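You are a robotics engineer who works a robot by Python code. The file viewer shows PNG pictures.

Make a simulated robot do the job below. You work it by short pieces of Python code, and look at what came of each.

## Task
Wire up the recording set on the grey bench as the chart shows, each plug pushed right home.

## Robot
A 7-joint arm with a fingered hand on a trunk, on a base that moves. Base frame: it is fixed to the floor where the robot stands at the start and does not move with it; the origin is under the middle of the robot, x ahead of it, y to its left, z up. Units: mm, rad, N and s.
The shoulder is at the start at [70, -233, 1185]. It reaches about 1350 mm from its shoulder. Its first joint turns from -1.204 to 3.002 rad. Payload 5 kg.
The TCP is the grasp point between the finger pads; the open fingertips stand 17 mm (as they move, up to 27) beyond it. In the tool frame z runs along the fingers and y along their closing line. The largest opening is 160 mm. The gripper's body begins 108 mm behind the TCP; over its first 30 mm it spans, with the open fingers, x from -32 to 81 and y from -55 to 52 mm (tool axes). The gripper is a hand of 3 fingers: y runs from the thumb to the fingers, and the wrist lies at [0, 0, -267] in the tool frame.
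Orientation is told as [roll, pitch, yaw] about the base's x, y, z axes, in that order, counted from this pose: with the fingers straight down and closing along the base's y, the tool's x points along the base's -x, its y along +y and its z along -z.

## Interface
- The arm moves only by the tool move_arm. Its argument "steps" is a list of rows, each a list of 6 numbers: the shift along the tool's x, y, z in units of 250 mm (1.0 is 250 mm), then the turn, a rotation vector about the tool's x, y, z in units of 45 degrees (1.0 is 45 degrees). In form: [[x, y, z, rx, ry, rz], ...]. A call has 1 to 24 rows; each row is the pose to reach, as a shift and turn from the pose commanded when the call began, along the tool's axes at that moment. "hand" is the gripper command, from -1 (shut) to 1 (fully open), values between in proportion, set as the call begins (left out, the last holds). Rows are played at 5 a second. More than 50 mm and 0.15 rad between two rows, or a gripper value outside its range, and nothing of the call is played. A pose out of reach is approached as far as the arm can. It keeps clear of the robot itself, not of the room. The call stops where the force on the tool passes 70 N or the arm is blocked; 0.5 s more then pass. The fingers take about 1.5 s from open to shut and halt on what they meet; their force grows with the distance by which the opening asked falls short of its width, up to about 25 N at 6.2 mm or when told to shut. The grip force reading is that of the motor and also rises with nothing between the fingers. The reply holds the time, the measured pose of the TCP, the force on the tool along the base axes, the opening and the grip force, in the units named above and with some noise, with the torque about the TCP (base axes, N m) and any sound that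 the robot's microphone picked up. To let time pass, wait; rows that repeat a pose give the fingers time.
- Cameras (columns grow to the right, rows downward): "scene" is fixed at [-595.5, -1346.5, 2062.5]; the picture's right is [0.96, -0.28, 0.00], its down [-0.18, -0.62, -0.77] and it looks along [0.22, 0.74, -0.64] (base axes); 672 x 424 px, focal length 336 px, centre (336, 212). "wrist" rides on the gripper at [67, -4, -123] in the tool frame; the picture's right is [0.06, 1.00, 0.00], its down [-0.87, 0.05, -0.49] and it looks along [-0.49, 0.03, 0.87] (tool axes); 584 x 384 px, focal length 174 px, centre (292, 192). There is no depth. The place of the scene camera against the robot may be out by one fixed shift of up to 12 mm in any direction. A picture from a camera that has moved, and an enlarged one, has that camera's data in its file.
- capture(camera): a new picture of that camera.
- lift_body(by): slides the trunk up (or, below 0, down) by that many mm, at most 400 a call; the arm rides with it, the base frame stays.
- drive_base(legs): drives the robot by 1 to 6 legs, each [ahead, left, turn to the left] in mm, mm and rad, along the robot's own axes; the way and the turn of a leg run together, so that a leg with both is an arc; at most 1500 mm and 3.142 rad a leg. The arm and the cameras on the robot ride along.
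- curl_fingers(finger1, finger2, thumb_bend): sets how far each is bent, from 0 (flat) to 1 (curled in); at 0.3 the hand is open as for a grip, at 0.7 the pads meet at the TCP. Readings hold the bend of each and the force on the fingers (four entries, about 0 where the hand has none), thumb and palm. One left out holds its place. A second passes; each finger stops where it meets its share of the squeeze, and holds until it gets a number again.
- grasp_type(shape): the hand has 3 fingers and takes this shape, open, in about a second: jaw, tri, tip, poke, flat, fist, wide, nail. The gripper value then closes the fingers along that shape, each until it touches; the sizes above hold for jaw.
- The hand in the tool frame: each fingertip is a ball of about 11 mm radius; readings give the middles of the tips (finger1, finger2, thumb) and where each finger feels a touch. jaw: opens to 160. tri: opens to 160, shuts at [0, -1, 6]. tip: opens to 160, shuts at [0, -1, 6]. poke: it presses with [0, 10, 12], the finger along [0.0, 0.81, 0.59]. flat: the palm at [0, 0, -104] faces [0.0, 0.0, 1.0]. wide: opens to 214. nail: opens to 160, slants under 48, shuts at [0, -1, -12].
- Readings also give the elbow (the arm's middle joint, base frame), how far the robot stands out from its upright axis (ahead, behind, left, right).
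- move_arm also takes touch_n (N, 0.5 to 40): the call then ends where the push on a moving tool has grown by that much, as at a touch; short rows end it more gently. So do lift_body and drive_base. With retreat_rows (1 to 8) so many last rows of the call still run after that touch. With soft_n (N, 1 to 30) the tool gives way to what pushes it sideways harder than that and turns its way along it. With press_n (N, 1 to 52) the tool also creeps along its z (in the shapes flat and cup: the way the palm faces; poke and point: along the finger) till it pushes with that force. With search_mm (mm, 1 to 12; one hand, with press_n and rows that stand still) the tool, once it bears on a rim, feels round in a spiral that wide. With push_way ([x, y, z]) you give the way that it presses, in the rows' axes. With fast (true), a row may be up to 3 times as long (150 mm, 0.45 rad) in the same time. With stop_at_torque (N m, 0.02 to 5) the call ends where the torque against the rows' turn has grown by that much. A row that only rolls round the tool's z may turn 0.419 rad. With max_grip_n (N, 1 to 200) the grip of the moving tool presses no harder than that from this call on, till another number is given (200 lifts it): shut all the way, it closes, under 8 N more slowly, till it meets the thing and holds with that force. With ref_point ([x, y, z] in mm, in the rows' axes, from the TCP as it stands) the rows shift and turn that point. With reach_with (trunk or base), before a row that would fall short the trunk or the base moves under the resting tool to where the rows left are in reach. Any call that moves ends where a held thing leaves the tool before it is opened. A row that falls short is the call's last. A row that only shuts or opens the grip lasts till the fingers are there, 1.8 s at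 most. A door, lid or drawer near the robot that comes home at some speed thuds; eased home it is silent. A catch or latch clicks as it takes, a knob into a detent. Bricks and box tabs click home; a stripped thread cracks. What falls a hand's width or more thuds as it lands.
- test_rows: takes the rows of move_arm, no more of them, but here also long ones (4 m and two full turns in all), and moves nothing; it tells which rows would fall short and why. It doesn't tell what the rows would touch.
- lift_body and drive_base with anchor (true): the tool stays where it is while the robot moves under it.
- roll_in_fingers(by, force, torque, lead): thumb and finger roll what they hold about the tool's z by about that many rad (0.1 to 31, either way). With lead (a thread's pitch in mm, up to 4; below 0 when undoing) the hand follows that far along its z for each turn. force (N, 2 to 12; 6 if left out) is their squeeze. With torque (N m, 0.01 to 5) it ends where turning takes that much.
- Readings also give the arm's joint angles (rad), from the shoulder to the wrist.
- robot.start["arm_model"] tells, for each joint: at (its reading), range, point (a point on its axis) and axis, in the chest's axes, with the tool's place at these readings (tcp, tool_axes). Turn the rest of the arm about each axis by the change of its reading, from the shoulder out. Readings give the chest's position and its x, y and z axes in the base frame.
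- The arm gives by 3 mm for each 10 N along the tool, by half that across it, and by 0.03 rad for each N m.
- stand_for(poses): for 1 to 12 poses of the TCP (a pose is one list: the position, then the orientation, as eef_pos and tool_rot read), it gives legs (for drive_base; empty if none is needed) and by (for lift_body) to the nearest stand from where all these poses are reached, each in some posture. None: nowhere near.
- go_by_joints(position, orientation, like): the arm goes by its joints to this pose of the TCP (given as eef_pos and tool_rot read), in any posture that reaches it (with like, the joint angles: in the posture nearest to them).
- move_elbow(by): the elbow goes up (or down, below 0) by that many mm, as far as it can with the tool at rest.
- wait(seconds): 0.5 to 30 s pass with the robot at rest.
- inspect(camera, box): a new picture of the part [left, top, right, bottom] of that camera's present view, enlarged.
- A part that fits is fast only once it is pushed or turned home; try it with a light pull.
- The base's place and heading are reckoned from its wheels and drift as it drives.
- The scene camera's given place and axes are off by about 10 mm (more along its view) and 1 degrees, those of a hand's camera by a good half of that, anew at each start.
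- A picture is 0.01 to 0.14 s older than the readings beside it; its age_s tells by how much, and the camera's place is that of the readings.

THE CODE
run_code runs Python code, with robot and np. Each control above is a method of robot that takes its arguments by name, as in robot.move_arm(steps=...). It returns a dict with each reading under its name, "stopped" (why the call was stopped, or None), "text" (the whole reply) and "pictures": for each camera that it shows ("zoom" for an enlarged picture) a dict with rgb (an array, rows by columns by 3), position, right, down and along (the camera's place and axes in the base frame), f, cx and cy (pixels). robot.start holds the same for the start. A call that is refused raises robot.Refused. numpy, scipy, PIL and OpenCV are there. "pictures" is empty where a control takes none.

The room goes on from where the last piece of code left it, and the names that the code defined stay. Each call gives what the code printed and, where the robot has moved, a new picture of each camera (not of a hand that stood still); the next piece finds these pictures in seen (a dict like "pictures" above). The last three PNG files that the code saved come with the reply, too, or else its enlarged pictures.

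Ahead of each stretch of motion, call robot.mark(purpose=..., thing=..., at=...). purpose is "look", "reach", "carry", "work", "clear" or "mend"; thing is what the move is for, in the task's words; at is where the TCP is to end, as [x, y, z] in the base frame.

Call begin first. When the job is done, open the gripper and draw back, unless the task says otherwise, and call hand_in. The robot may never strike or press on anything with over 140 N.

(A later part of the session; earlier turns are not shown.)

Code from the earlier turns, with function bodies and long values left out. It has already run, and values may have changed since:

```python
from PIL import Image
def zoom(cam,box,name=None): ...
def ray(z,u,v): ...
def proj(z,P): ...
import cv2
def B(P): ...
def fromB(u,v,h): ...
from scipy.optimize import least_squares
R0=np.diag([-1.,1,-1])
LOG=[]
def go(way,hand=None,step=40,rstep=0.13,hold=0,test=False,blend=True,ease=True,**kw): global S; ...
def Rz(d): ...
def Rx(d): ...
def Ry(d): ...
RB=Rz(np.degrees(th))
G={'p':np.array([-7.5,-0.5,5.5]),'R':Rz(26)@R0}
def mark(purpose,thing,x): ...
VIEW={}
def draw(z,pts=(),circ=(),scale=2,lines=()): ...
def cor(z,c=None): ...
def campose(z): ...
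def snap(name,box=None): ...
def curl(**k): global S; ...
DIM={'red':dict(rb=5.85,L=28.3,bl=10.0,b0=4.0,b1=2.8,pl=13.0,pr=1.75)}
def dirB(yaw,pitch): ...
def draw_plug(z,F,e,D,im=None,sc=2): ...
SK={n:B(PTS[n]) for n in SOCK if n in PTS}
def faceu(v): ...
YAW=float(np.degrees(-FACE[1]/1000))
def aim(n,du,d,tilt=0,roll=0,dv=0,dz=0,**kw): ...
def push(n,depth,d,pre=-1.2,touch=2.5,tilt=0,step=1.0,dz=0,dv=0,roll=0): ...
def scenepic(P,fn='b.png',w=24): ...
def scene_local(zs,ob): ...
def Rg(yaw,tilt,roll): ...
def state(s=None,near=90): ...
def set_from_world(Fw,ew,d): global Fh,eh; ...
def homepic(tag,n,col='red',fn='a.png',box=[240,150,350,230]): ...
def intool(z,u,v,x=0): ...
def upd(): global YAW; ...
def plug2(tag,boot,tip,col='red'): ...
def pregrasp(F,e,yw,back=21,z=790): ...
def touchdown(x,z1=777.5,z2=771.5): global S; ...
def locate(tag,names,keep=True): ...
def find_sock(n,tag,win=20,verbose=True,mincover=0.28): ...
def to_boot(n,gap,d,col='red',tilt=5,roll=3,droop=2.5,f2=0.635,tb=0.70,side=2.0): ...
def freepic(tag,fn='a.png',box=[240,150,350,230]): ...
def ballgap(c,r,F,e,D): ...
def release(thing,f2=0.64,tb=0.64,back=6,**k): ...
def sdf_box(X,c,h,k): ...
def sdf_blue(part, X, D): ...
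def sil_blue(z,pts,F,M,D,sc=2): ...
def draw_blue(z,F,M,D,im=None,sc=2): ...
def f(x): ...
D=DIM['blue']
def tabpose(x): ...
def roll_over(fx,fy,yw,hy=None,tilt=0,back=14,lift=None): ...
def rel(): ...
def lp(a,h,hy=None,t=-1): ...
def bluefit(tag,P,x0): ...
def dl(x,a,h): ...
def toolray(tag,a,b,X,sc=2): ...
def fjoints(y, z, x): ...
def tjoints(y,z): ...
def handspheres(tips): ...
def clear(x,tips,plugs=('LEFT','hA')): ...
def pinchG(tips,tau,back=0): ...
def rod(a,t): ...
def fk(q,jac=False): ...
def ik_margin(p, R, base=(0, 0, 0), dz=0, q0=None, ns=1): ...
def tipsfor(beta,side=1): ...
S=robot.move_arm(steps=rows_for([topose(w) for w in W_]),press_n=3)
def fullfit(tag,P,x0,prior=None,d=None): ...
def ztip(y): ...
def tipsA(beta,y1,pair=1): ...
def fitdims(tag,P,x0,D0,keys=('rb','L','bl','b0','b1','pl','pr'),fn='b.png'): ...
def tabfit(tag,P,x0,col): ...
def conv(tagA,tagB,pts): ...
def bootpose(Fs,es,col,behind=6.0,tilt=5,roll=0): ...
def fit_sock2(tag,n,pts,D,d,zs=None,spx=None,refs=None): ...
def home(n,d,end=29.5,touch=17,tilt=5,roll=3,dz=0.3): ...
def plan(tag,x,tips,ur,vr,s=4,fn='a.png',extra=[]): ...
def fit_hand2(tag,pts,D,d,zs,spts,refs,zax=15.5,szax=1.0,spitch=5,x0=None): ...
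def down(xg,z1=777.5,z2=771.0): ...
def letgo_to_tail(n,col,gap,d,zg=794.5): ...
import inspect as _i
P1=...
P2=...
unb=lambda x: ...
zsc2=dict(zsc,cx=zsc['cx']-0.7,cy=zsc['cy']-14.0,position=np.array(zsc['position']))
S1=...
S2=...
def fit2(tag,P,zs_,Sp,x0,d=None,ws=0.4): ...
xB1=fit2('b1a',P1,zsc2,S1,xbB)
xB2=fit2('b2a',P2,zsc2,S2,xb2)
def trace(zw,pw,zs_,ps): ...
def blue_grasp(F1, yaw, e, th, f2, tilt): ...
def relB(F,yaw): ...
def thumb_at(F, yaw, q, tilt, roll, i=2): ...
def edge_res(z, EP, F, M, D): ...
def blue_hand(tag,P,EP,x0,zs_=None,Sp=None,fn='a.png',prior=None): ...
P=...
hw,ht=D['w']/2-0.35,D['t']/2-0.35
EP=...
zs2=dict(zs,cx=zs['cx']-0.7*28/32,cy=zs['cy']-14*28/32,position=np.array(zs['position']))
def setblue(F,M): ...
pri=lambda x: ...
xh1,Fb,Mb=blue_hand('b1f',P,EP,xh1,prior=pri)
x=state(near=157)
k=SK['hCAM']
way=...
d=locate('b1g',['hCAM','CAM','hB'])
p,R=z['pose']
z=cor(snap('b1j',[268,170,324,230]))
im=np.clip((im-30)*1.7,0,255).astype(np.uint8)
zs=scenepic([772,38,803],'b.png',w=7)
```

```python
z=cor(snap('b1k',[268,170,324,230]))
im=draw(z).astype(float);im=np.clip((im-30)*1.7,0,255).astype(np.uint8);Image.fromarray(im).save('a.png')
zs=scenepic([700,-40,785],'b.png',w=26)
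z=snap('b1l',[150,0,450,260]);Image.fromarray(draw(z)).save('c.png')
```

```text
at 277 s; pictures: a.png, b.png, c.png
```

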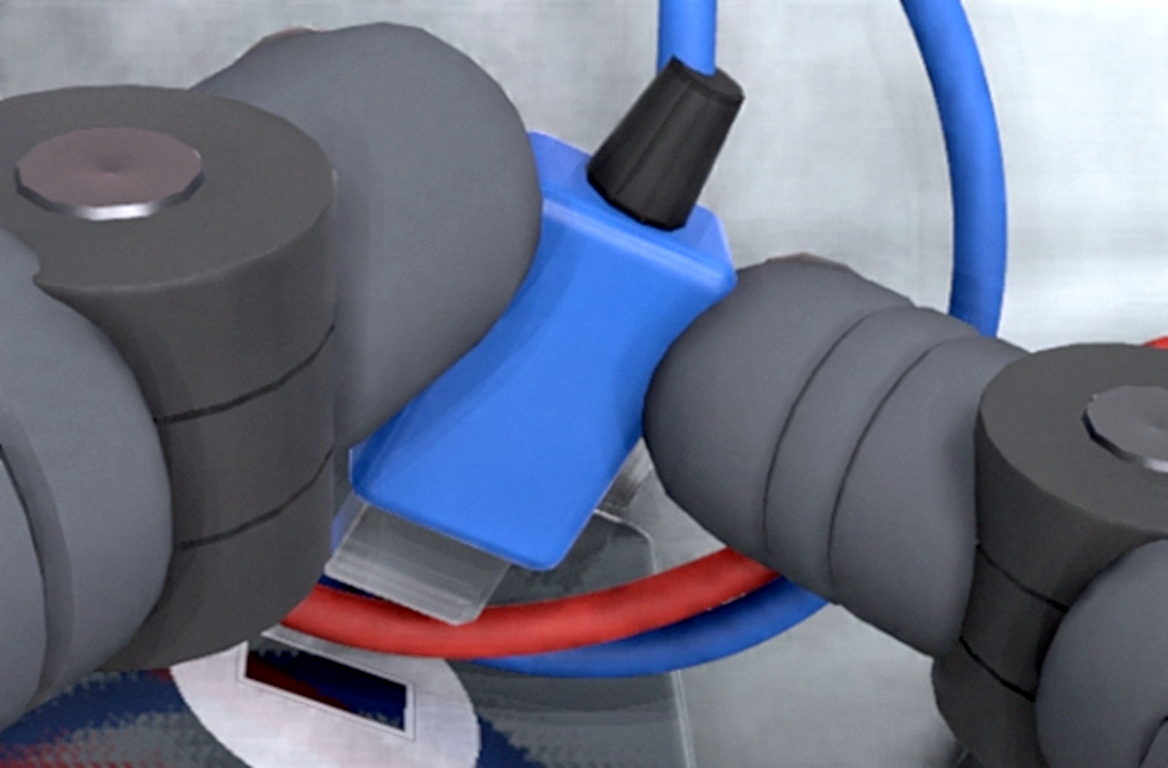

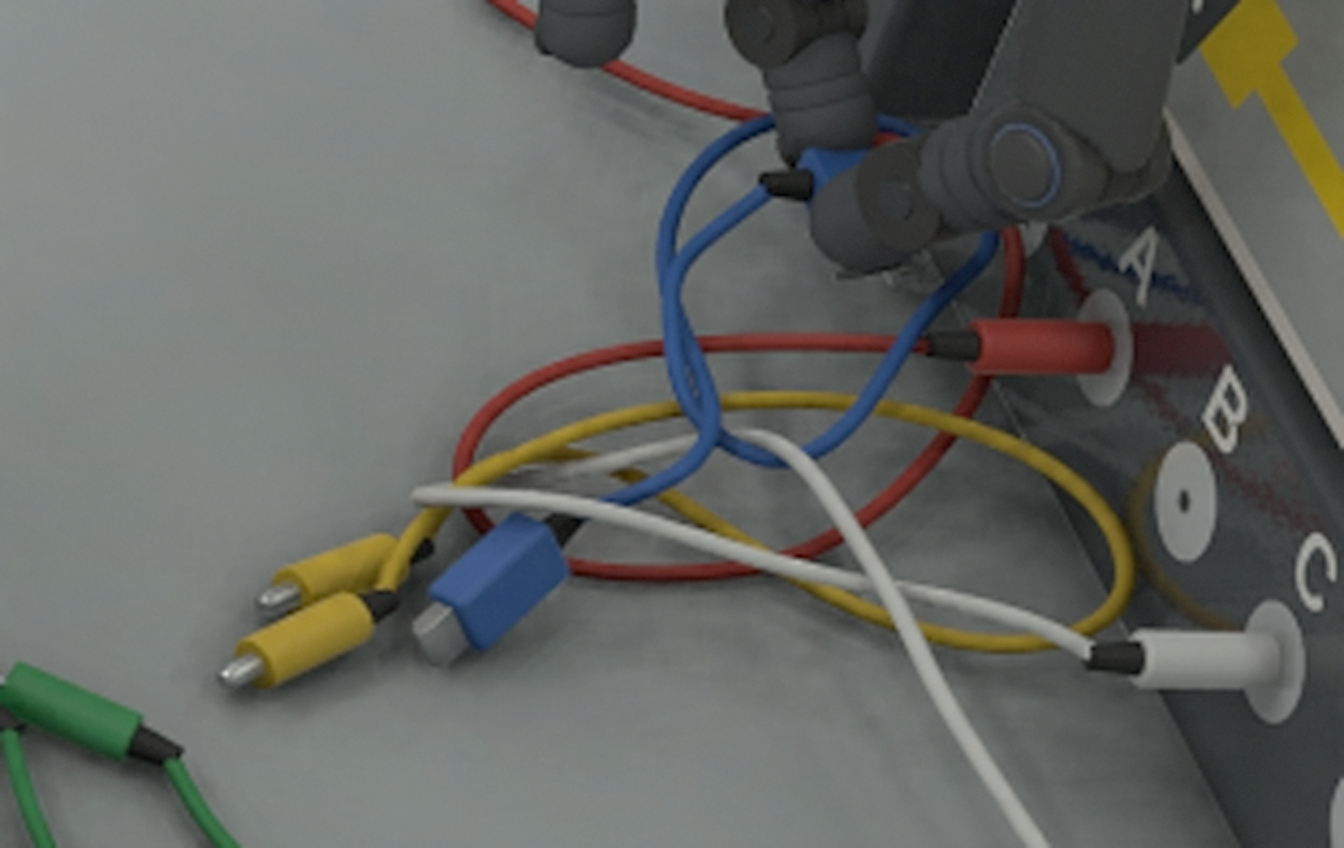

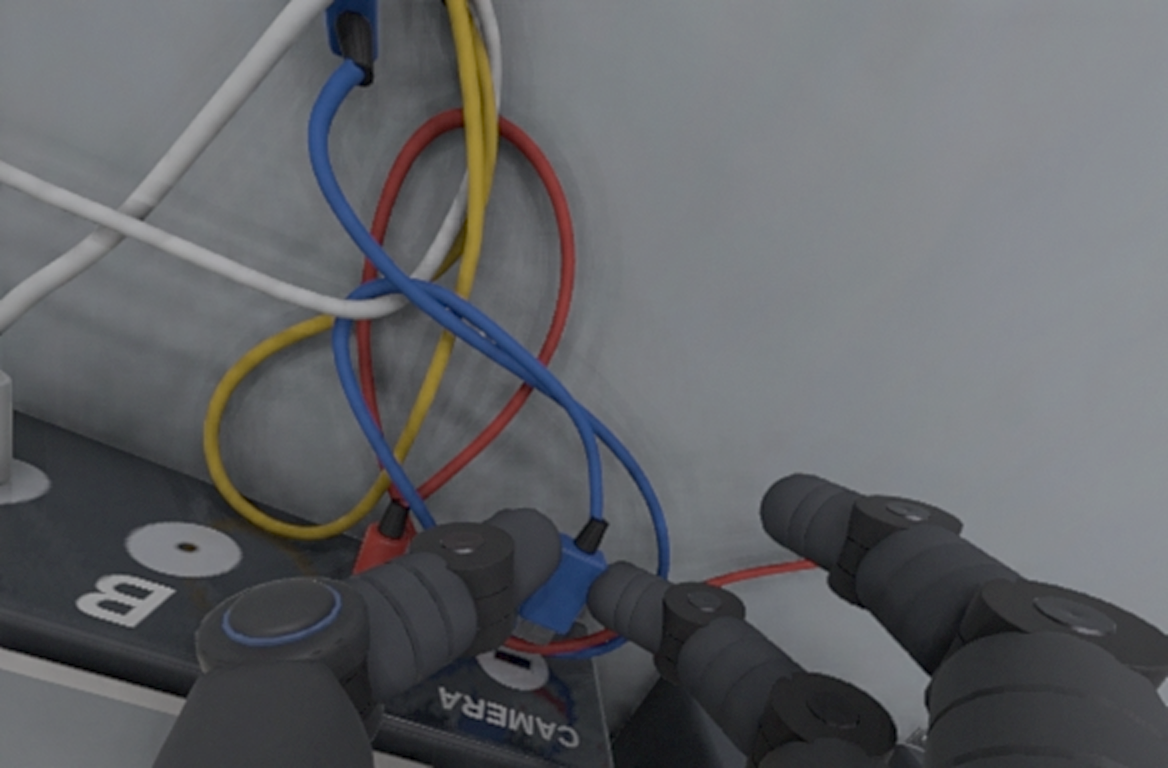

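```python
P={'body':[(351,465),(352,490),(440,533),(540,570),(558,562),(600,503),(636,445),(734,275),(712,212),(535,131),(575,147)],
   'pin':[(345,540),(326,570),(390,598),(455,624),(480,615),(505,570)],'boot':[(670,62),(590,160),(742,103),(700,195)]}
EP=[((560,205),(-26.65,0,ht),1),((715,275),(-26.65,0,ht),1),((385,450),(0,-hw,ht),0)]
xh2,Fb,Mb=blue_hand('b1k',P,EP,xh1,prior=lambda x:[(x[2]+21*np.sin(np.radians(x[4]))-8.5)/1.5])
z=cor(VIEW['b1k']);z['position']=z['position']+fromB(*d)
for (a,b),w in (((320,612),48),((450,632),47),((600,615),46),((720,578),44),((640,655),42),((980,200),52)):
    o,dd=ray(z,a/2,b/2);L=z['f']*2*3.9/w;print(B(o+dd*L).round(1),' at face',B(o+dd*(793.2-B(o)[0])/B(dd)[0]).round(1))
p,R=z['pose'];print('tip',B(p+R@(Fb+Mb[:,0]*9))+d, 'axes',(RB.T@R@Mb).round(3))
```

```text
[-26.77  -8.39  10.92  25.67   3.62 -10.02] sd [0.37 0.09 0.58 0.26 0.41 1.22] res [-1.6 -0.3  1.6  2.7 -1.6 -2.  -2.5 -3.9  0.2  2.1  2.4 -5.4 -1.5 -2.4
 -1.1  1.1 -0.   0.7  0.7  1.3  1.  -0.3 -1.9  0.8  2.5]
tips in plug frame [[-67.3  42.4  16.2]
 [-20.2  14.8   7.7]
 [-21.  -19.    3.6]]
[794.8  38.  792.9]  at face [793.2  37.3 795.2]
[793.8  49.  790.8]  at face [793.2  48.7 791.7]
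[789.5  61.  787.4]  at face [793.2  63.4 781.6]
[786.5  72.  779.7]  at face [793.2  77.3 768.6]
[799.6  71.3 775.7]  at face [793.2  66.9 785.4]
[740.9  67.1 792.7]  at face [793.2 142.3 635.5]
tip [784.03  39.37 802.56] axes [[ 1.    0.05 -0.02]
 [-0.04  0.99  0.13]
 [ 0.03 -0.13  0.99]]
at 277 s; pictures: a.png
```

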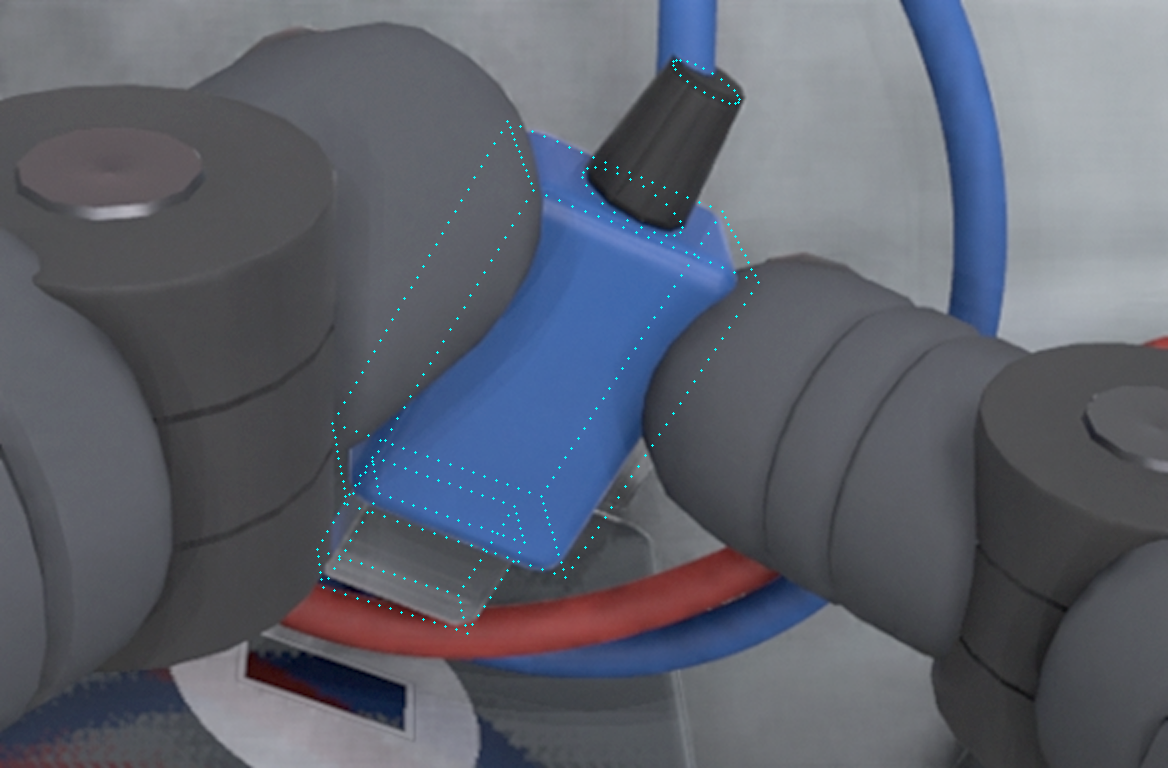

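```python
from scipy.ndimage import map_coordinates,gaussian_filter
def chroma(z):
    a=z['rgb'].astype(float);return gaussian_filter(a[...,2]-(a[...,0]+a[...,1])/2,0.6)
def refine(tag,segs,n=5,w=5):
    C=chroma(VIEW[tag]);out=[]
    for a,b in segs:
        a=np.array(a)/2.;b=np.array(b)/2.;t=(b-a)/np.linalg.norm(b-a);nn=np.array([t[1],-t[0]])
        for s in np.linspace(0,1,n):
            q=a+(b-a)*s;r=np.linspace(-w,w,81);X=q+r[:,None]*nn
            v=np.mean([map_coordinates(C,[X[:,1]-0.5+k*t[1],X[:,0]-0.5+k*t[0]],order=1) for k in(-1,0,1)],0)
            g=np.abs(np.gradient(gaussian_filter(v,3)));i=g.argmax();m=g>0.5*g[i];m&=np.abs(r-r[i])<2
            out.append(tuple((q+nn*np.sum(r[m]*g[m])/np.sum(g[m]))*2))
    return out
OBS={'b1k':dict(body=refine('b1k',[((378,506),(520,565)),((570,547),(630,455)),((716,225),(730,255))])+refine('b1k',[((545,134),(585,153))],n=3)+refine('b1k',[((351,462),(352,480))],n=2),boot=P['boot']),
 'b1f':dict(body=refine('b1f',[((400,561),(540,612)),((575,592),(628,495)),((382,495),(381,540))])+refine('b1f',[((538,239),(568,250))],n=3)+refine('b1f',[((697,318),(702,338))],n=2),boot=[(640,168),(580,255),(705,200),(680,270)]),
 'b1a':dict(body=refine('b1a',[((431,380),(447,570)),((480,603),(590,600)),((625,594),(655,582)),((671,550),(664,240)),((455,226),(485,221)),((600,205),(635,203))],n=4),boot=P1['boot']),
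 'b2a':dict(body=refine('b2a',[((500,253),(700,418)),((720,475),(665,555)),((600,563),(555,541)),((520,522),(390,424)),((405,220),(430,225))],n=4),boot=P2['boot'])}
def poseof(tag,x):
    if tag in('b1k','b1f'):
        p,R=VIEW[tag]['pose'];return p+R@x[:3],R@(Ry(x[4])@Rz(x[3])@R0).T@Rx(x[5])
    return unb(x)
X0={'b1k':xh2,'b1f':xh1,'b1a':xB1,'b2a':xB2};tags=list(X0)
def sil_fast(z,pts,F,M,D):
    out=[]
    for part,L in pts.items():
        for a,b in L:
            o,dd=ray(z,a/2,b/2);t0=(F-M[:,0]*12-o)@dd;t=t0+np.linspace(-36,36,73)
            v=sdf_blue(part,(o+t[:,None]*dd-F)@M,D);t=t[v.argmin()]+np.linspace(-1,1,41)
            out.append(sdf_blue(part,(o+t[:,None]*dd-F)@M,D).min())
    return np.array(out)
def fj(x):
    Dn=dict(D,L=x[0],w=x[1],t=x[2],k=x[3]);r=[(x[0]-27)/0.3,(x[1]-17.8)/1,(x[2]-10)/1,(x[3]-1.2)/0.6]
    for i,t in enumerate(tags):
        y=x[4+6*i:10+6*i];r+=list(sil_fast(cor(VIEW[t]),OBS[t],*poseof(t,y),Dn)/0.1)
    y=x[4+12:10+12];r+=list(sil_blue(zsc2,{'body':S1['body']},*unb(y),Dn)/0.6)
    y=x[4+18:10+18];r+=list(sil_blue(zsc2,{'body':S2['body']},*unb(y),Dn)/0.6)
    return np.array(r)
s=least_squares(fj,np.r_[27,17.8,10,1.2,np.concatenate([X0[t] for t in tags])],diff_step=None,jac='2-point',max_nfev=25)
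sd=np.sqrt(np.diag(np.linalg.inv(s.jac.T@s.jac)))
print(s.x[:4],sd[:4],'rms',np.sqrt(np.mean(s.fun**2)))
for i,t in enumerate(tags):print(t,s.x[4+6*i:10+6*i],sd[4+6*i:10+6*i])
Dn=dict(D,L=s.x[0],w=s.x[1],t=s.x[2],k=s.x[3])
im=draw_blue(cor(VIEW['b1k']),*poseof('b1k',s.x[4:10]),Dn)
for q in OBS['b1k']['body']:cv2.circle(im,(int(q[0]),int(q[1])),2,(255,0,0),-1)
Image.fromarray(im).save('a.png'); print(s.fun[4:28].round(1))
```

```text
[27.94 17.01 11.07  2.28] [0.08 0.11 0.1  0.19] rms 0.7149533663958361
b1k [-26.47  -8.6   10.12  25.25   1.25  -3.39] [0.34 0.08 0.45 0.36 1.2  1.2 ]
b1f [-27.1   -9.48   7.74  23.46   4.1   -2.91] [0.33 0.06 0.4  0.34 1.4  0.85]
b1a [ 590.07 -111.78  776.53  157.27    2.16   33.25] [0.07 0.06 0.35 0.16 0.78 2.17]
b2a [ 564.58 -157.03  766.64  208.7   -15.73   87.11] [0.14 0.11 0.46 0.18 1.5  0.38]
[-0.3  0.1 -0.2  0.2  0.   0.4  0.4  0.  -0.2 -0.7 -0.  -0.1 -0.  -0.2
 -0.1 -0.1 -0.1 -0.2  0.  -0.1  1.   0.5  1.1  0.7]
at 277 s; pictures: a.png
```

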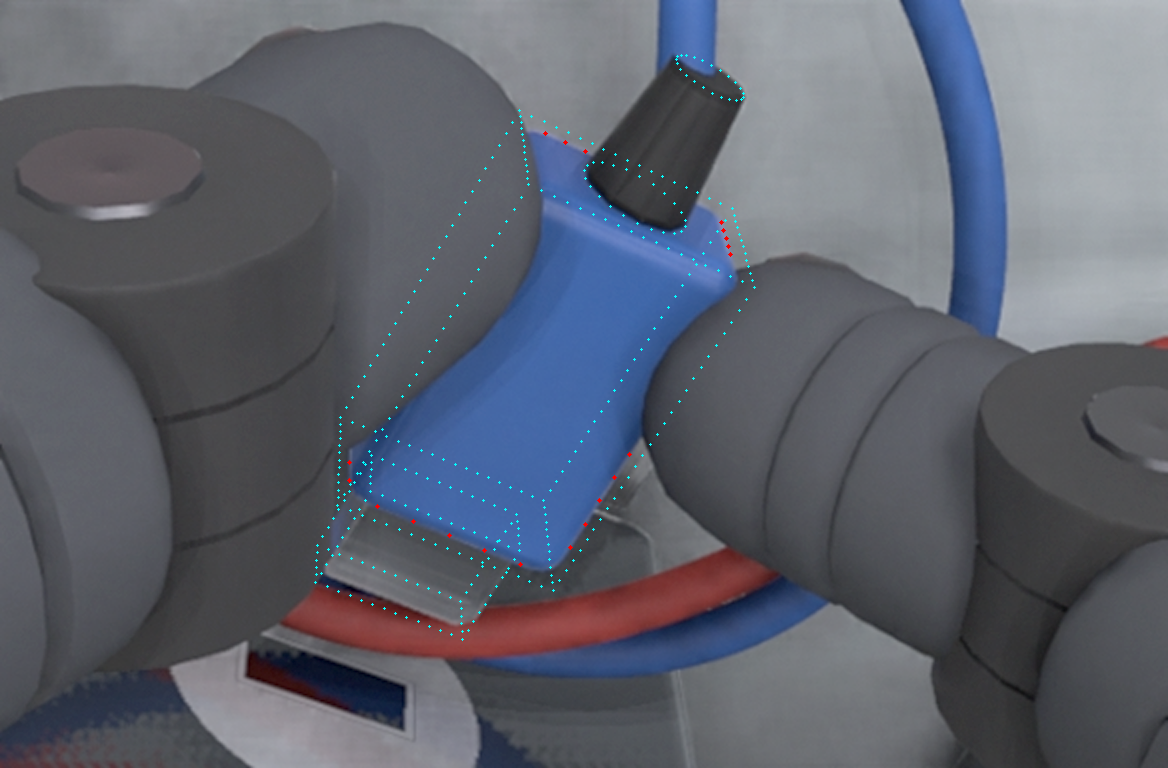

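```python
D.update(L=27.9,w=17.0,t=11.0,k=2.2);DIM['blue']=D
xh2=s.x[4:10].copy();Fb=xh2[:3].copy();Mb=(Ry(xh2[4])@Rz(xh2[3])@R0).T@Rx(xh2[5])
c=proj(robot.start['pictures']['scene'],fromB(765,15,803))
zs=zoom('scene',[int(c[0]-12),int(c[1]-9),int(c[0]+12),int(c[1]+7)])
p,R=VIEW['b1k']['pose']
im=draw_blue(zs,p+R@Fb+fromB(*d),R@Mb,D);im=draw_plug(zs,fromB(*SK['hA']),dirB(YAW,0),DIM['red'],im=im)
Image.fromarray(im).save('a.png');print(zs['f'])
for nm,Q in (('blue boot end',p+R@(Fb-Mb[:,0]*37.8)+fromB(*d)),('blue boot base',p+R@(Fb-Mb[:,0]*27.9)+fromB(*d)),('red boot end',fromB(*SK['hA'])-dirB(YAW,0)*38.4),('red base',fromB(*SK['hA'])-dirB(YAW,0)*28.4),('hB',fromB(*SK['hB']))):
    print(nm,(proj(zs,Q)*2).round(1),'per mm z',((proj(zs,Q+[0,0,1])-proj(zs,Q))*2).round(1))
```

```text
5369.1
blue boot end [469.7 359.7] per mm z [ 1.7 -4.2]
blue boot base [525.5 362.7] per mm z [ 1.7 -4.2]
red boot end [677.2 563.4] per mm z [ 1.8 -4.2]
red base [734.3 564.5] per mm z [ 1.8 -4.2]
hB [1003.   759.7] per mm z [ 2.  -4.3]
at 277 s; pictures: a.png
```

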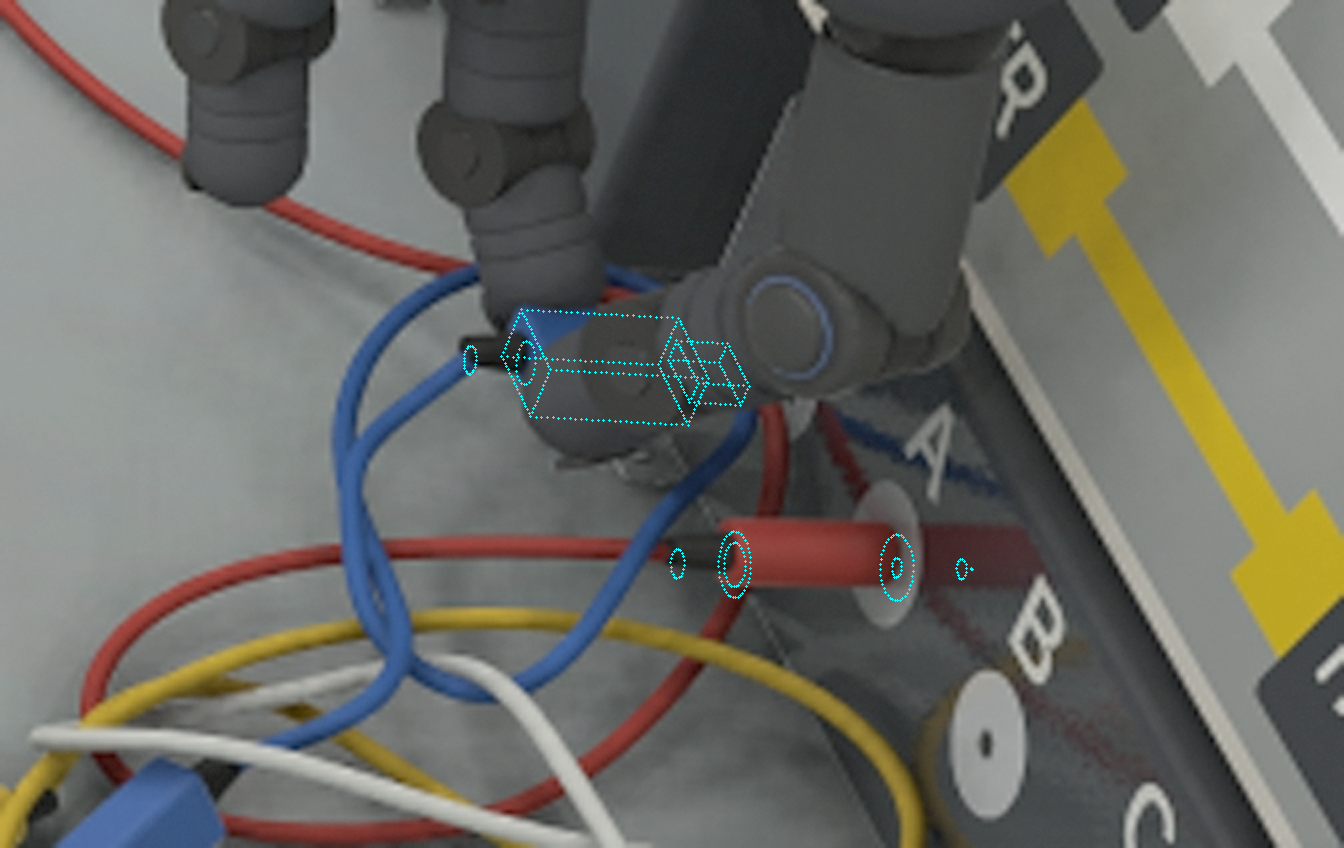

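```python
setblue(Fb,Mb);print(state(near=0)+np.r_[d,0,0,0])
mark('work','blue plug',[SK['hCAM'][0]+7,SK['hCAM'][1],SK['hCAM'][2],0,0,0])
aim('hCAM',-2.5,d,step=3,hold=1,dz=0.3)
d=locate('b1m',['hB','hCAM'],keep=False)
z=cor(snap('b1n',[268,170,324,230]));p,R=z['pose']
im=draw(z,pts=[fromB(*(SK['hCAM']-d))]).astype(float);im=np.clip((im-30)*1.7,0,255).astype(np.uint8);Image.fromarray(draw_blue(z,p+R@Fb,R@Mb,D,im=im)).save('a.png')
```

```text
G tip [-34.61 -12.44   9.92]
[783.83  39.32 802.94  -1.98  -0.92  -0.71]
t 278.0 | state [790.35  37.57 802.15  -0.15  -0.13  -0.3 ] | F [ 0.06 -0.82 -0.4 ] T [-0.01  0.01  0.02] | ff [0.0, 14.5, 0.0, 0.1, 14.9, 0.1] tips [[15.0, 61.1, 6.6], [-15.2, 14.8, 7.2], [0.3, -15.4, 5.4]] bend [0.45, 0.68, 0.69]
   > touch: [-, [-12.5, 8.4, 6.4], [-3.5, -6.8, 5.7]]
   hB offset v,z [-1.08 -2.49] cover 0.56
   hCAM offset v,z [ 0.83 -1.89] cover 0.56
pose correction [1.2  0.01 0.21] res(sig) [ 0.18  0.93 -0.54 -0.22] => ref [791.54  37.58 802.37]
at 278 s; pictures: scene, wrist, a.png
```

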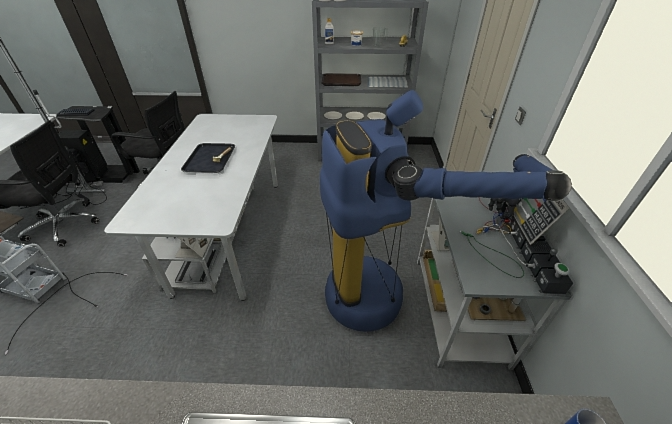

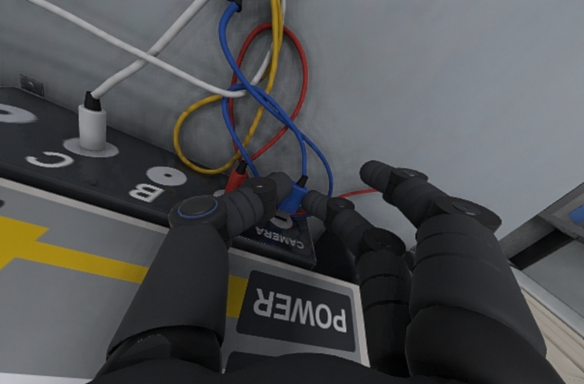

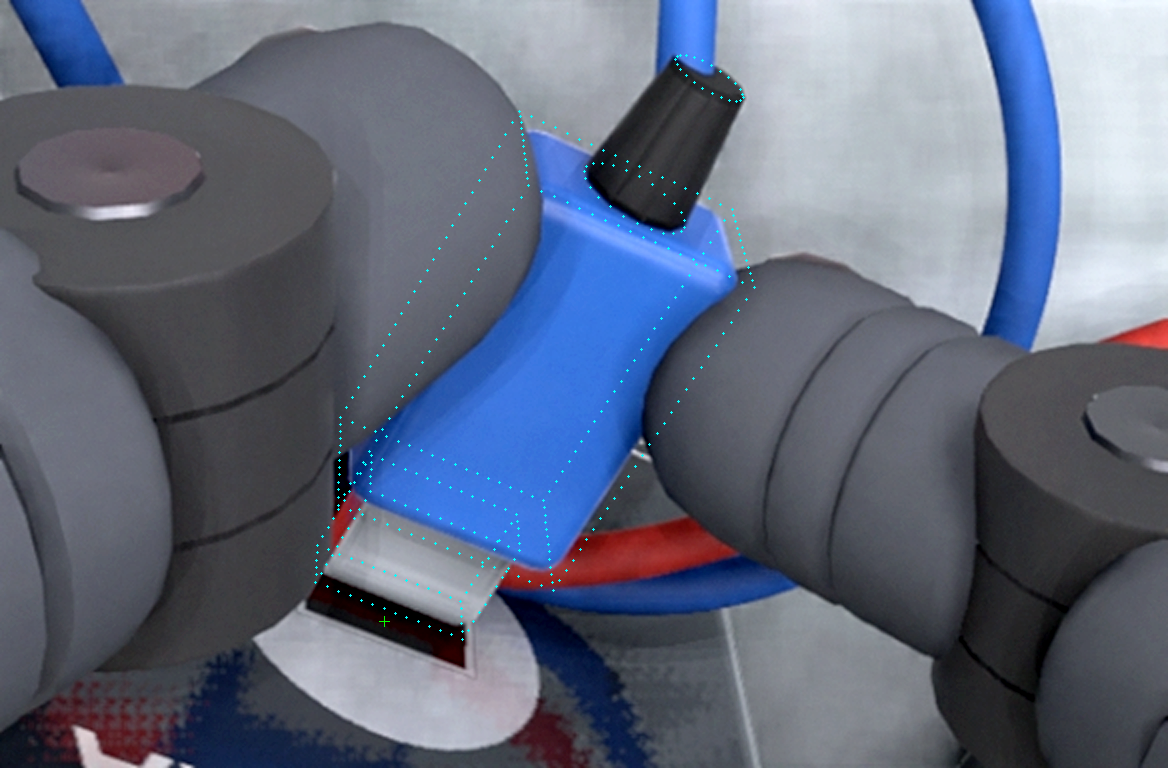

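```python
d=np.array([0.9,0.0,0.2])
push('hCAM',8.0,d,pre=-1.2,touch=4,step=1,dz=0.2)
def bluepic(tag,n,fn='a.png',box=[268,170,324,230]):
    z=cor(snap(tag,box));p,R=z['pose']
    im=draw(z,pts=[fromB(*(SK[n]-d))]).astype(float);im=np.clip((im-30)*1.7,0,255).astype(np.uint8);Image.fromarray(draw_blue(z,p+R@Fb,R@Mb,D,im=im)).save(fn)
bluepic('b1o','hCAM')
```

```text
t 280.1 | state [797.42  38.71 800.93   0.39   0.15   0.38] | F [-1.46 -2.59  1.3 ] T [-0.02 -0.03 -0.01] | ff [0.0, 14.4, 0.0, 0.0, 16.0, 0.0] tips [[15.0, 61.1, 6.6], [-15.2, 14.8, 7.2], [-1.1, -14.1, 5.1]] bend [0.45, 0.67, 0.69]
   > touch: [-, [-11.8, 8.9, 7.4], [-3.7, -6.1, 6.2]]
   > stopped in row 8: the force on the tool changed by as much as was asked; the commanded pose now lies on the row's line, as far along as the tool got
at 280 s; pictures: scene, wrist, a.png
```

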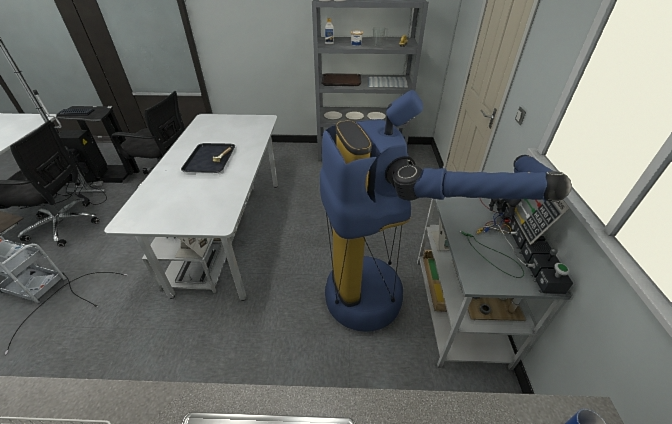

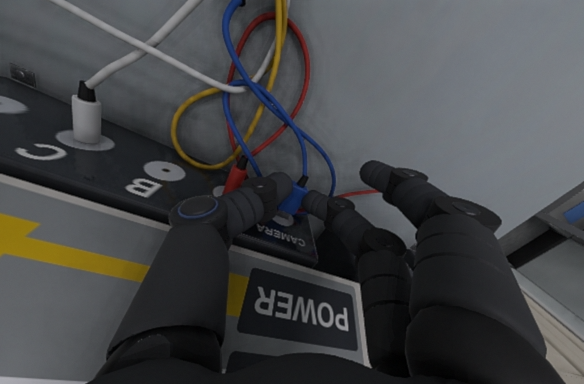

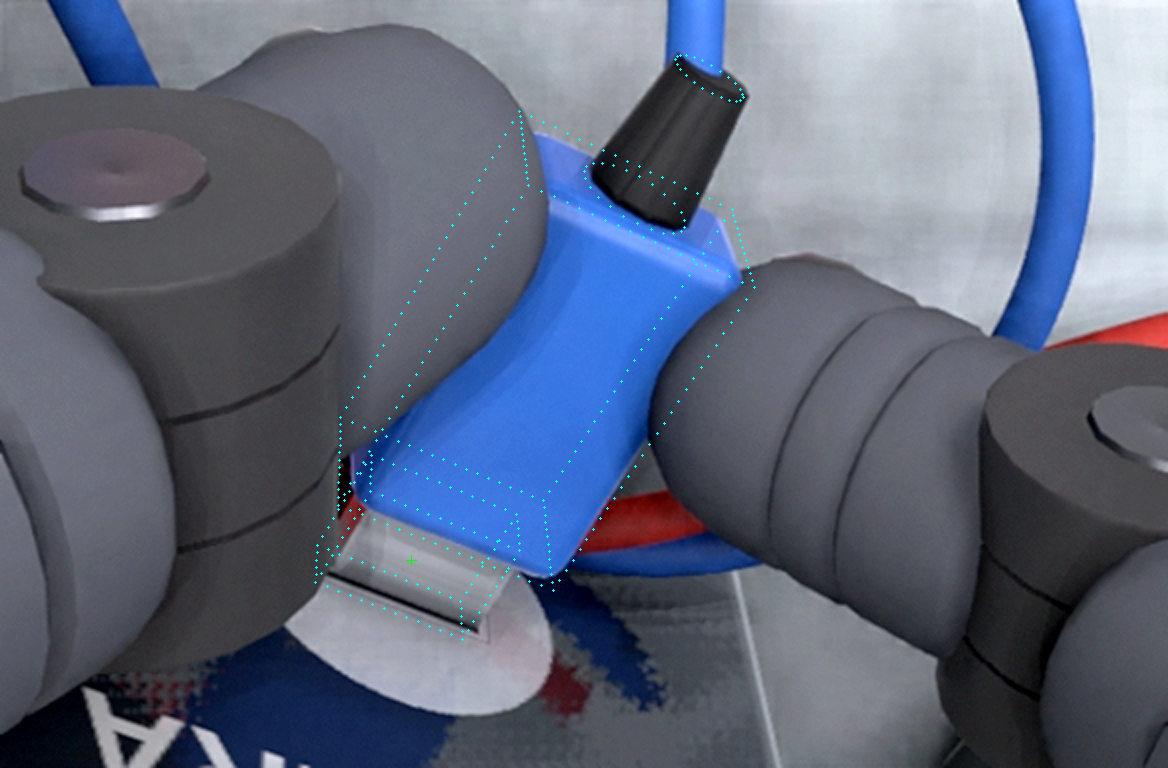

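```python
d=locate('b1p',['hB'],keep=False)
print(B(np.array(S['wrist_force'])),[ (l['t'],B(np.array(l['wrist_force'])).round(1)) for l in LOG[-4:]])
z=cor(snap('b1q',[272,202,304,226]));p,R=z['pose']
im=draw(z,pts=[fromB(*(SK['hCAM']-d))]).astype(float);im=np.clip((im-30)*1.7,0,255).astype(np.uint8)
for dv in(-6.65,6.65):
    for dz in(-2.85,2.85):
        q=proj(z,fromB(*(SK['hCAM']-d+[0,dv,dz])))*2;cv2.drawMarker(im,(int(q[0]),int(q[1])),(255,0,255),cv2.MARKER_CROSS,14,1)
Image.fromarray(draw_blue(z,p+R@Fb,R@Mb,D,im=im)).save('a.png');print(state(near=0),B(p+R@G['p']))
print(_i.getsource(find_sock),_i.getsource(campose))
```

```text
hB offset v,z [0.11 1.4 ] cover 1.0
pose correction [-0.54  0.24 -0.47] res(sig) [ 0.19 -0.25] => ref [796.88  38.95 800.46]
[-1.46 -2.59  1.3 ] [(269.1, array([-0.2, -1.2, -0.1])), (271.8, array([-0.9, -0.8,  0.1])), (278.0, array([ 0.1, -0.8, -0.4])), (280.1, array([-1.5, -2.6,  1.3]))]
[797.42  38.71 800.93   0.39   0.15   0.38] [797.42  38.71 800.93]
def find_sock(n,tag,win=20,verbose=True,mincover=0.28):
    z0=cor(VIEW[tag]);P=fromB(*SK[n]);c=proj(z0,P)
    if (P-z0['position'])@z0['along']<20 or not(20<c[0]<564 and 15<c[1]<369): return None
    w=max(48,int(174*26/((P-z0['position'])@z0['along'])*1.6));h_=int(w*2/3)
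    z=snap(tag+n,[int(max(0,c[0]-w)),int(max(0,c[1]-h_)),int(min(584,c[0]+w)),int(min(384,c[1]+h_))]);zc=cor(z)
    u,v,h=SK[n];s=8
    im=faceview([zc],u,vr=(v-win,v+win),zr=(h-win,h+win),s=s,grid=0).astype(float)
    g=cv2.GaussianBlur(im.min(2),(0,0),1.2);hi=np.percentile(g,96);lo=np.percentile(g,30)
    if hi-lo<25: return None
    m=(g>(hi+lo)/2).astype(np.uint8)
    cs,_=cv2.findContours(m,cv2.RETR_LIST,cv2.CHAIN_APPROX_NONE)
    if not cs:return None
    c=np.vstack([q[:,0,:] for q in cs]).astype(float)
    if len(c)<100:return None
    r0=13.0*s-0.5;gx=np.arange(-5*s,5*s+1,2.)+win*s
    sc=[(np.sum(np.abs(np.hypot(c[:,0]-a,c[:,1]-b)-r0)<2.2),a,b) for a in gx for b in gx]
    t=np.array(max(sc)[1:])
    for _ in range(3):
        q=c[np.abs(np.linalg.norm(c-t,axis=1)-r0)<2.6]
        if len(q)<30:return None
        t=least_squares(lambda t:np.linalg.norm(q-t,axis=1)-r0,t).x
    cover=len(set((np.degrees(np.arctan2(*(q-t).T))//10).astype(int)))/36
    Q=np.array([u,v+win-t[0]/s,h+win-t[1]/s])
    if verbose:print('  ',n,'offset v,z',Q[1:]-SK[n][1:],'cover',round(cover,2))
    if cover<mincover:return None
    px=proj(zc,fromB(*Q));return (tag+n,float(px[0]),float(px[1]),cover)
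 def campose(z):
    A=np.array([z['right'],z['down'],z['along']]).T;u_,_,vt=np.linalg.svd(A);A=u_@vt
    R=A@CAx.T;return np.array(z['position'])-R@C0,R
at 280 s; pictures: a.png
```

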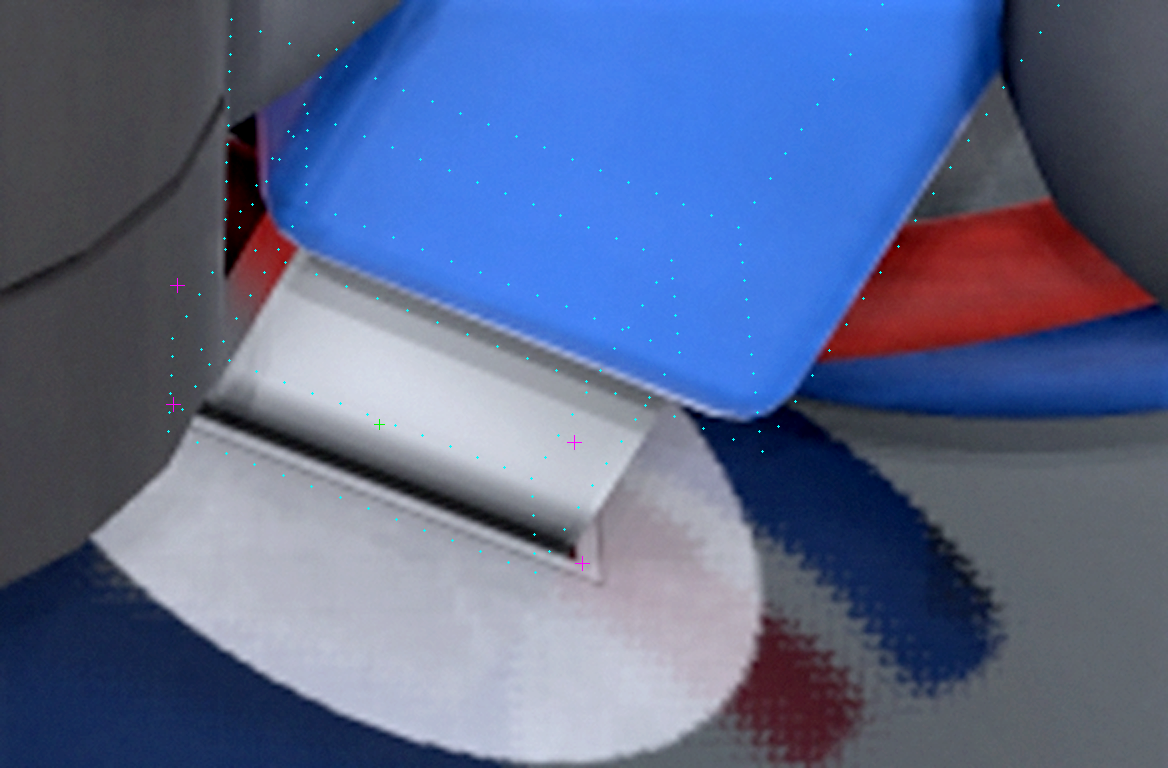

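```python
x=state(near=0);a=x.copy();a[:3]+=[0.3,-0.9,0.8];a[3:]=[YAW,0,0];b=a.copy();b[0]+=6.5
go([a,b],step=1.0,ease=False,blend=False,touch_n=6)
bluepic('b1r','hCAM')
```

```text
t 281.6 | state [796.45  38.85 801.22   0.46   0.18  -0.2 ] | F [-3.1 -0.5  0.8] T [0.02 0.01 0.05] | ff [0.0, 14.2, 0.0, 0.1, 16.0, 0.1] tips [[15.0, 61.1, 6.6], [-14.6, 16.0, 7.0], [-1.1, -14.1, 5.1]] bend [0.45, 0.67, 0.69]
   > touch: [-, [-11.0, 8.9, 6.7], [-3.9, -5.7, 6.2]]
   > stopped in row 5: the force on the tool changed by as much as was asked; the commanded pose now lies on the row's line, as far along as the tool got
at 282 s; pictures: scene, wrist, a.png
```

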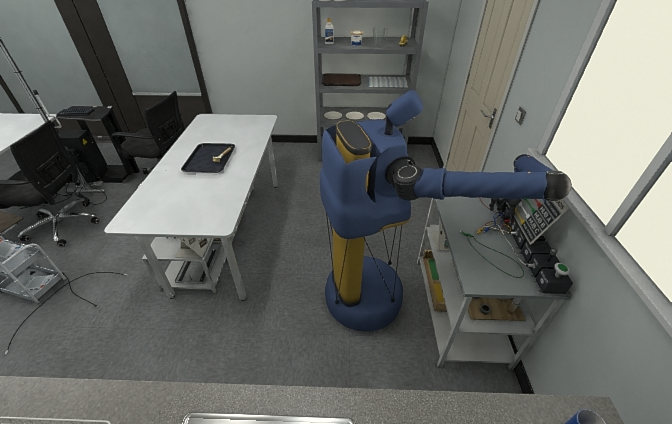

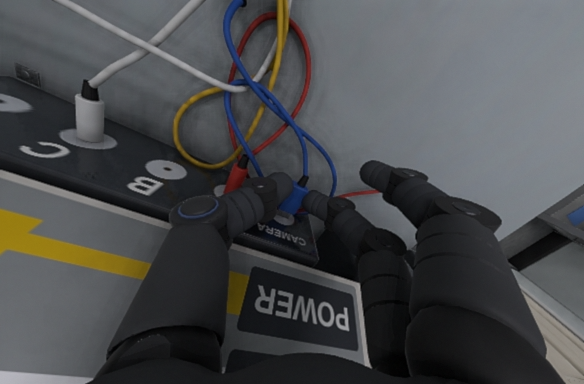

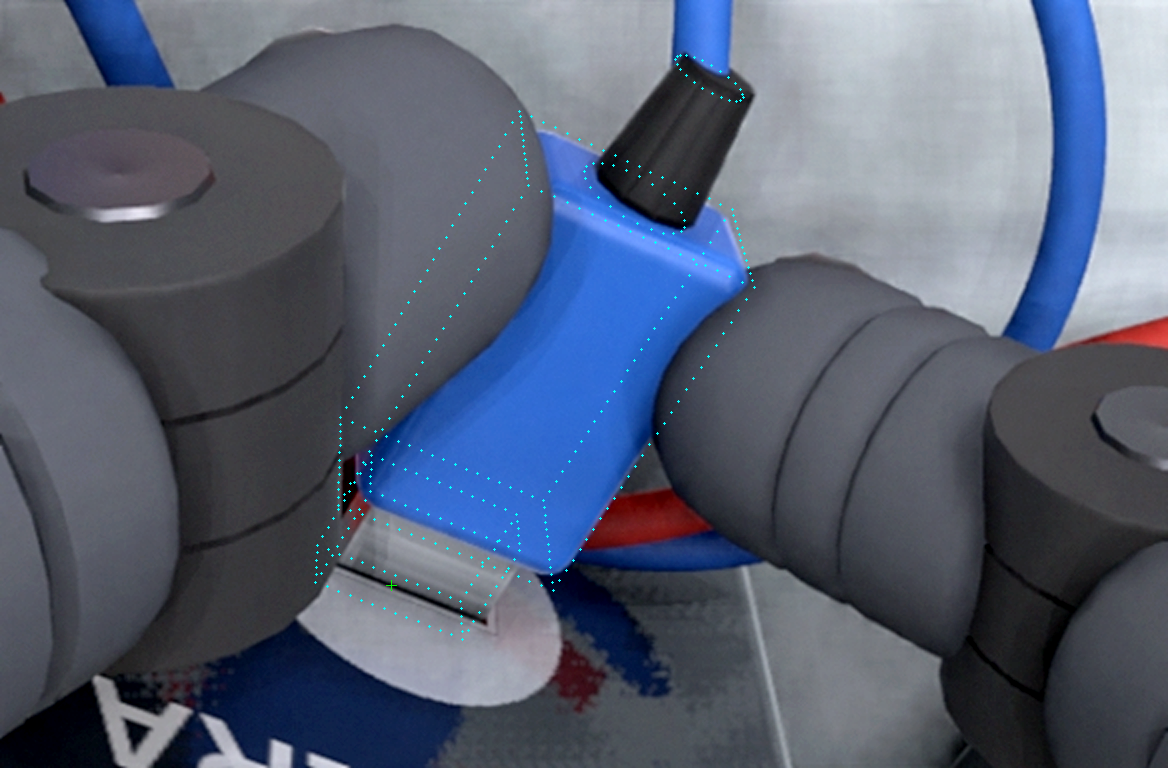

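```python
x=state(near=0);b=x.copy();b[:3]+=[7.0,-0.2,0.2];b[3:]=[YAW,0,0]
go([b],step=1.0,ease=False,blend=False,touch_n=9)
bluepic('b1s','hCAM')
```

```text
t 283.9 | state [798.9   39.55 802.23   0.35   0.17  -0.3 ] | F [-7.9   1.28  2.5 ] T [-0.05 -0.11 -0.07] | ff [0.0, 7.1, 0.1, 0.0, 8.0, 0.1] tips [[15.0, 61.1, 6.6], [-14.9, 10.5, 5.6], [0.6, -20.5, 5.8]] bend [0.45, 0.7, 0.65]
   > touch: [-, [-13.5, 2.8, 6.0], [-2.9, -12.0, 5.5]]
   > stopped in row 8: the force on the tool changed by as much as was asked; the commanded pose now lies on the row's line, as far along as the tool got
at 284 s; pictures: scene, wrist, a.png
```

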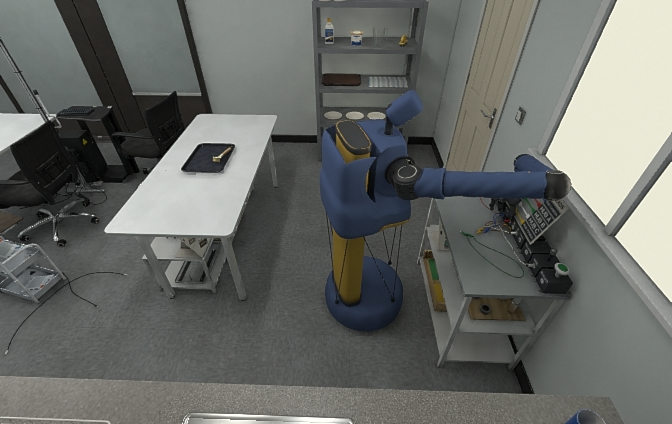

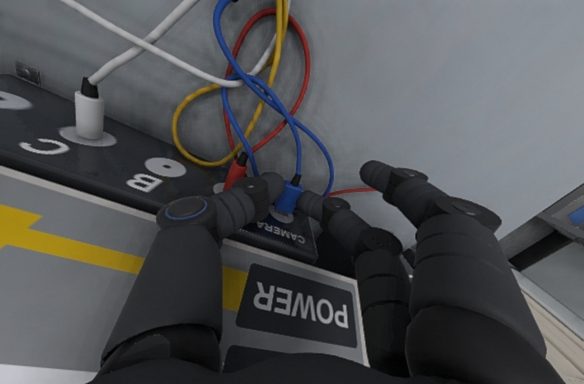

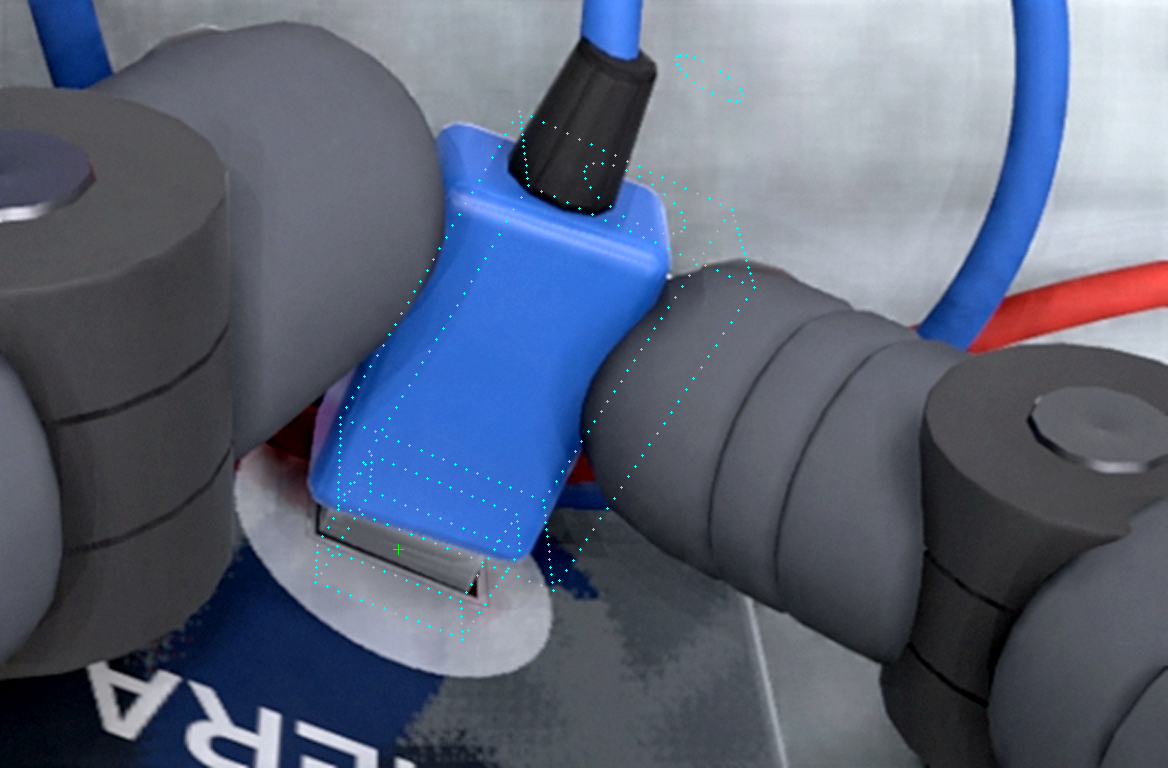

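```python
d=locate('b1t',['hB'],keep=False)
Pb=dict(body=refine('b1s',[((335,510),(500,555)),((537,535),(578,455)),((665,215),(668,255)),((311,480),(318,420))])+refine('b1s',[((468,126),(505,140)),((630,182),(648,189))],n=2),boot=[(578,45),(515,145),(655,80),(625,178)])
def blue_sock(tag,n,Pb,d,x0=[4,0,0,0],fn='a.png'):
    z=cor(VIEW[tag]);z['position']=z['position']+fromB(*d);K=fromB(*SK[n])
    def un(x):
        M=Rg(YAW+x[1],x[2],0)@Rx(x[3]);return K-M[:,0]*x[0]+fromB(0,x[4],x[5]),M
    s=least_squares(lambda x:np.r_[sil_fast(z,Pb,*un(x),D)/0.12,x[3]/3,x[4]/0.6,x[5]/0.5],list(x0)+[0,0],jac='3-point')
    print('gap,yaw,pitch,roll,dv,dz',s.x,'sd',np.sqrt(np.diag(np.linalg.inv(s.jac.T@s.jac))),'rms',np.sqrt(np.mean(s.fun**2)))
    F,M=un(s.x);Image.fromarray(draw_blue(z,F,M,D)).save(fn)
    p,R=z['pose'];print('tips in plug frame',((p+fromB(*d)+np.array(z['tips'])@R.T-F)@M).round(1));return F,M
Fs,Ms=blue_sock('b1s','hCAM',Pb,d)
print(clear(list(state(near=0)+np.r_[d,0,0,0]),S['fingertips']))
```

```text
hB offset v,z [-0.23  0.8 ] cover 1.0
pose correction [-0.26  0.38 -0.33] res(sig) [ 0.19 -0.09] => ref [798.64  39.93 801.9 ]
gap,yaw,pitch,roll,dv,dz [ 4.51  6.31 -0.94  1.28 -0.47  0.4 ] sd [0.32 0.37 1.49 0.76 0.09 0.25] rms 0.4482857938979134
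tips in plug frame [[-62.6  54.3   5.2]
 [-17.9  16.2   5.1]
 [-22.4 -18.1   3.7]]
{'table': (34.4, 'th0'), 'box': (-1.6, 'th1'), 'LEFT': (194.0, 'f11'), 'hA': (7.3, 'th0'), 'chart': (-0.2, 'th2')}
at 284 s; pictures: a.png
```

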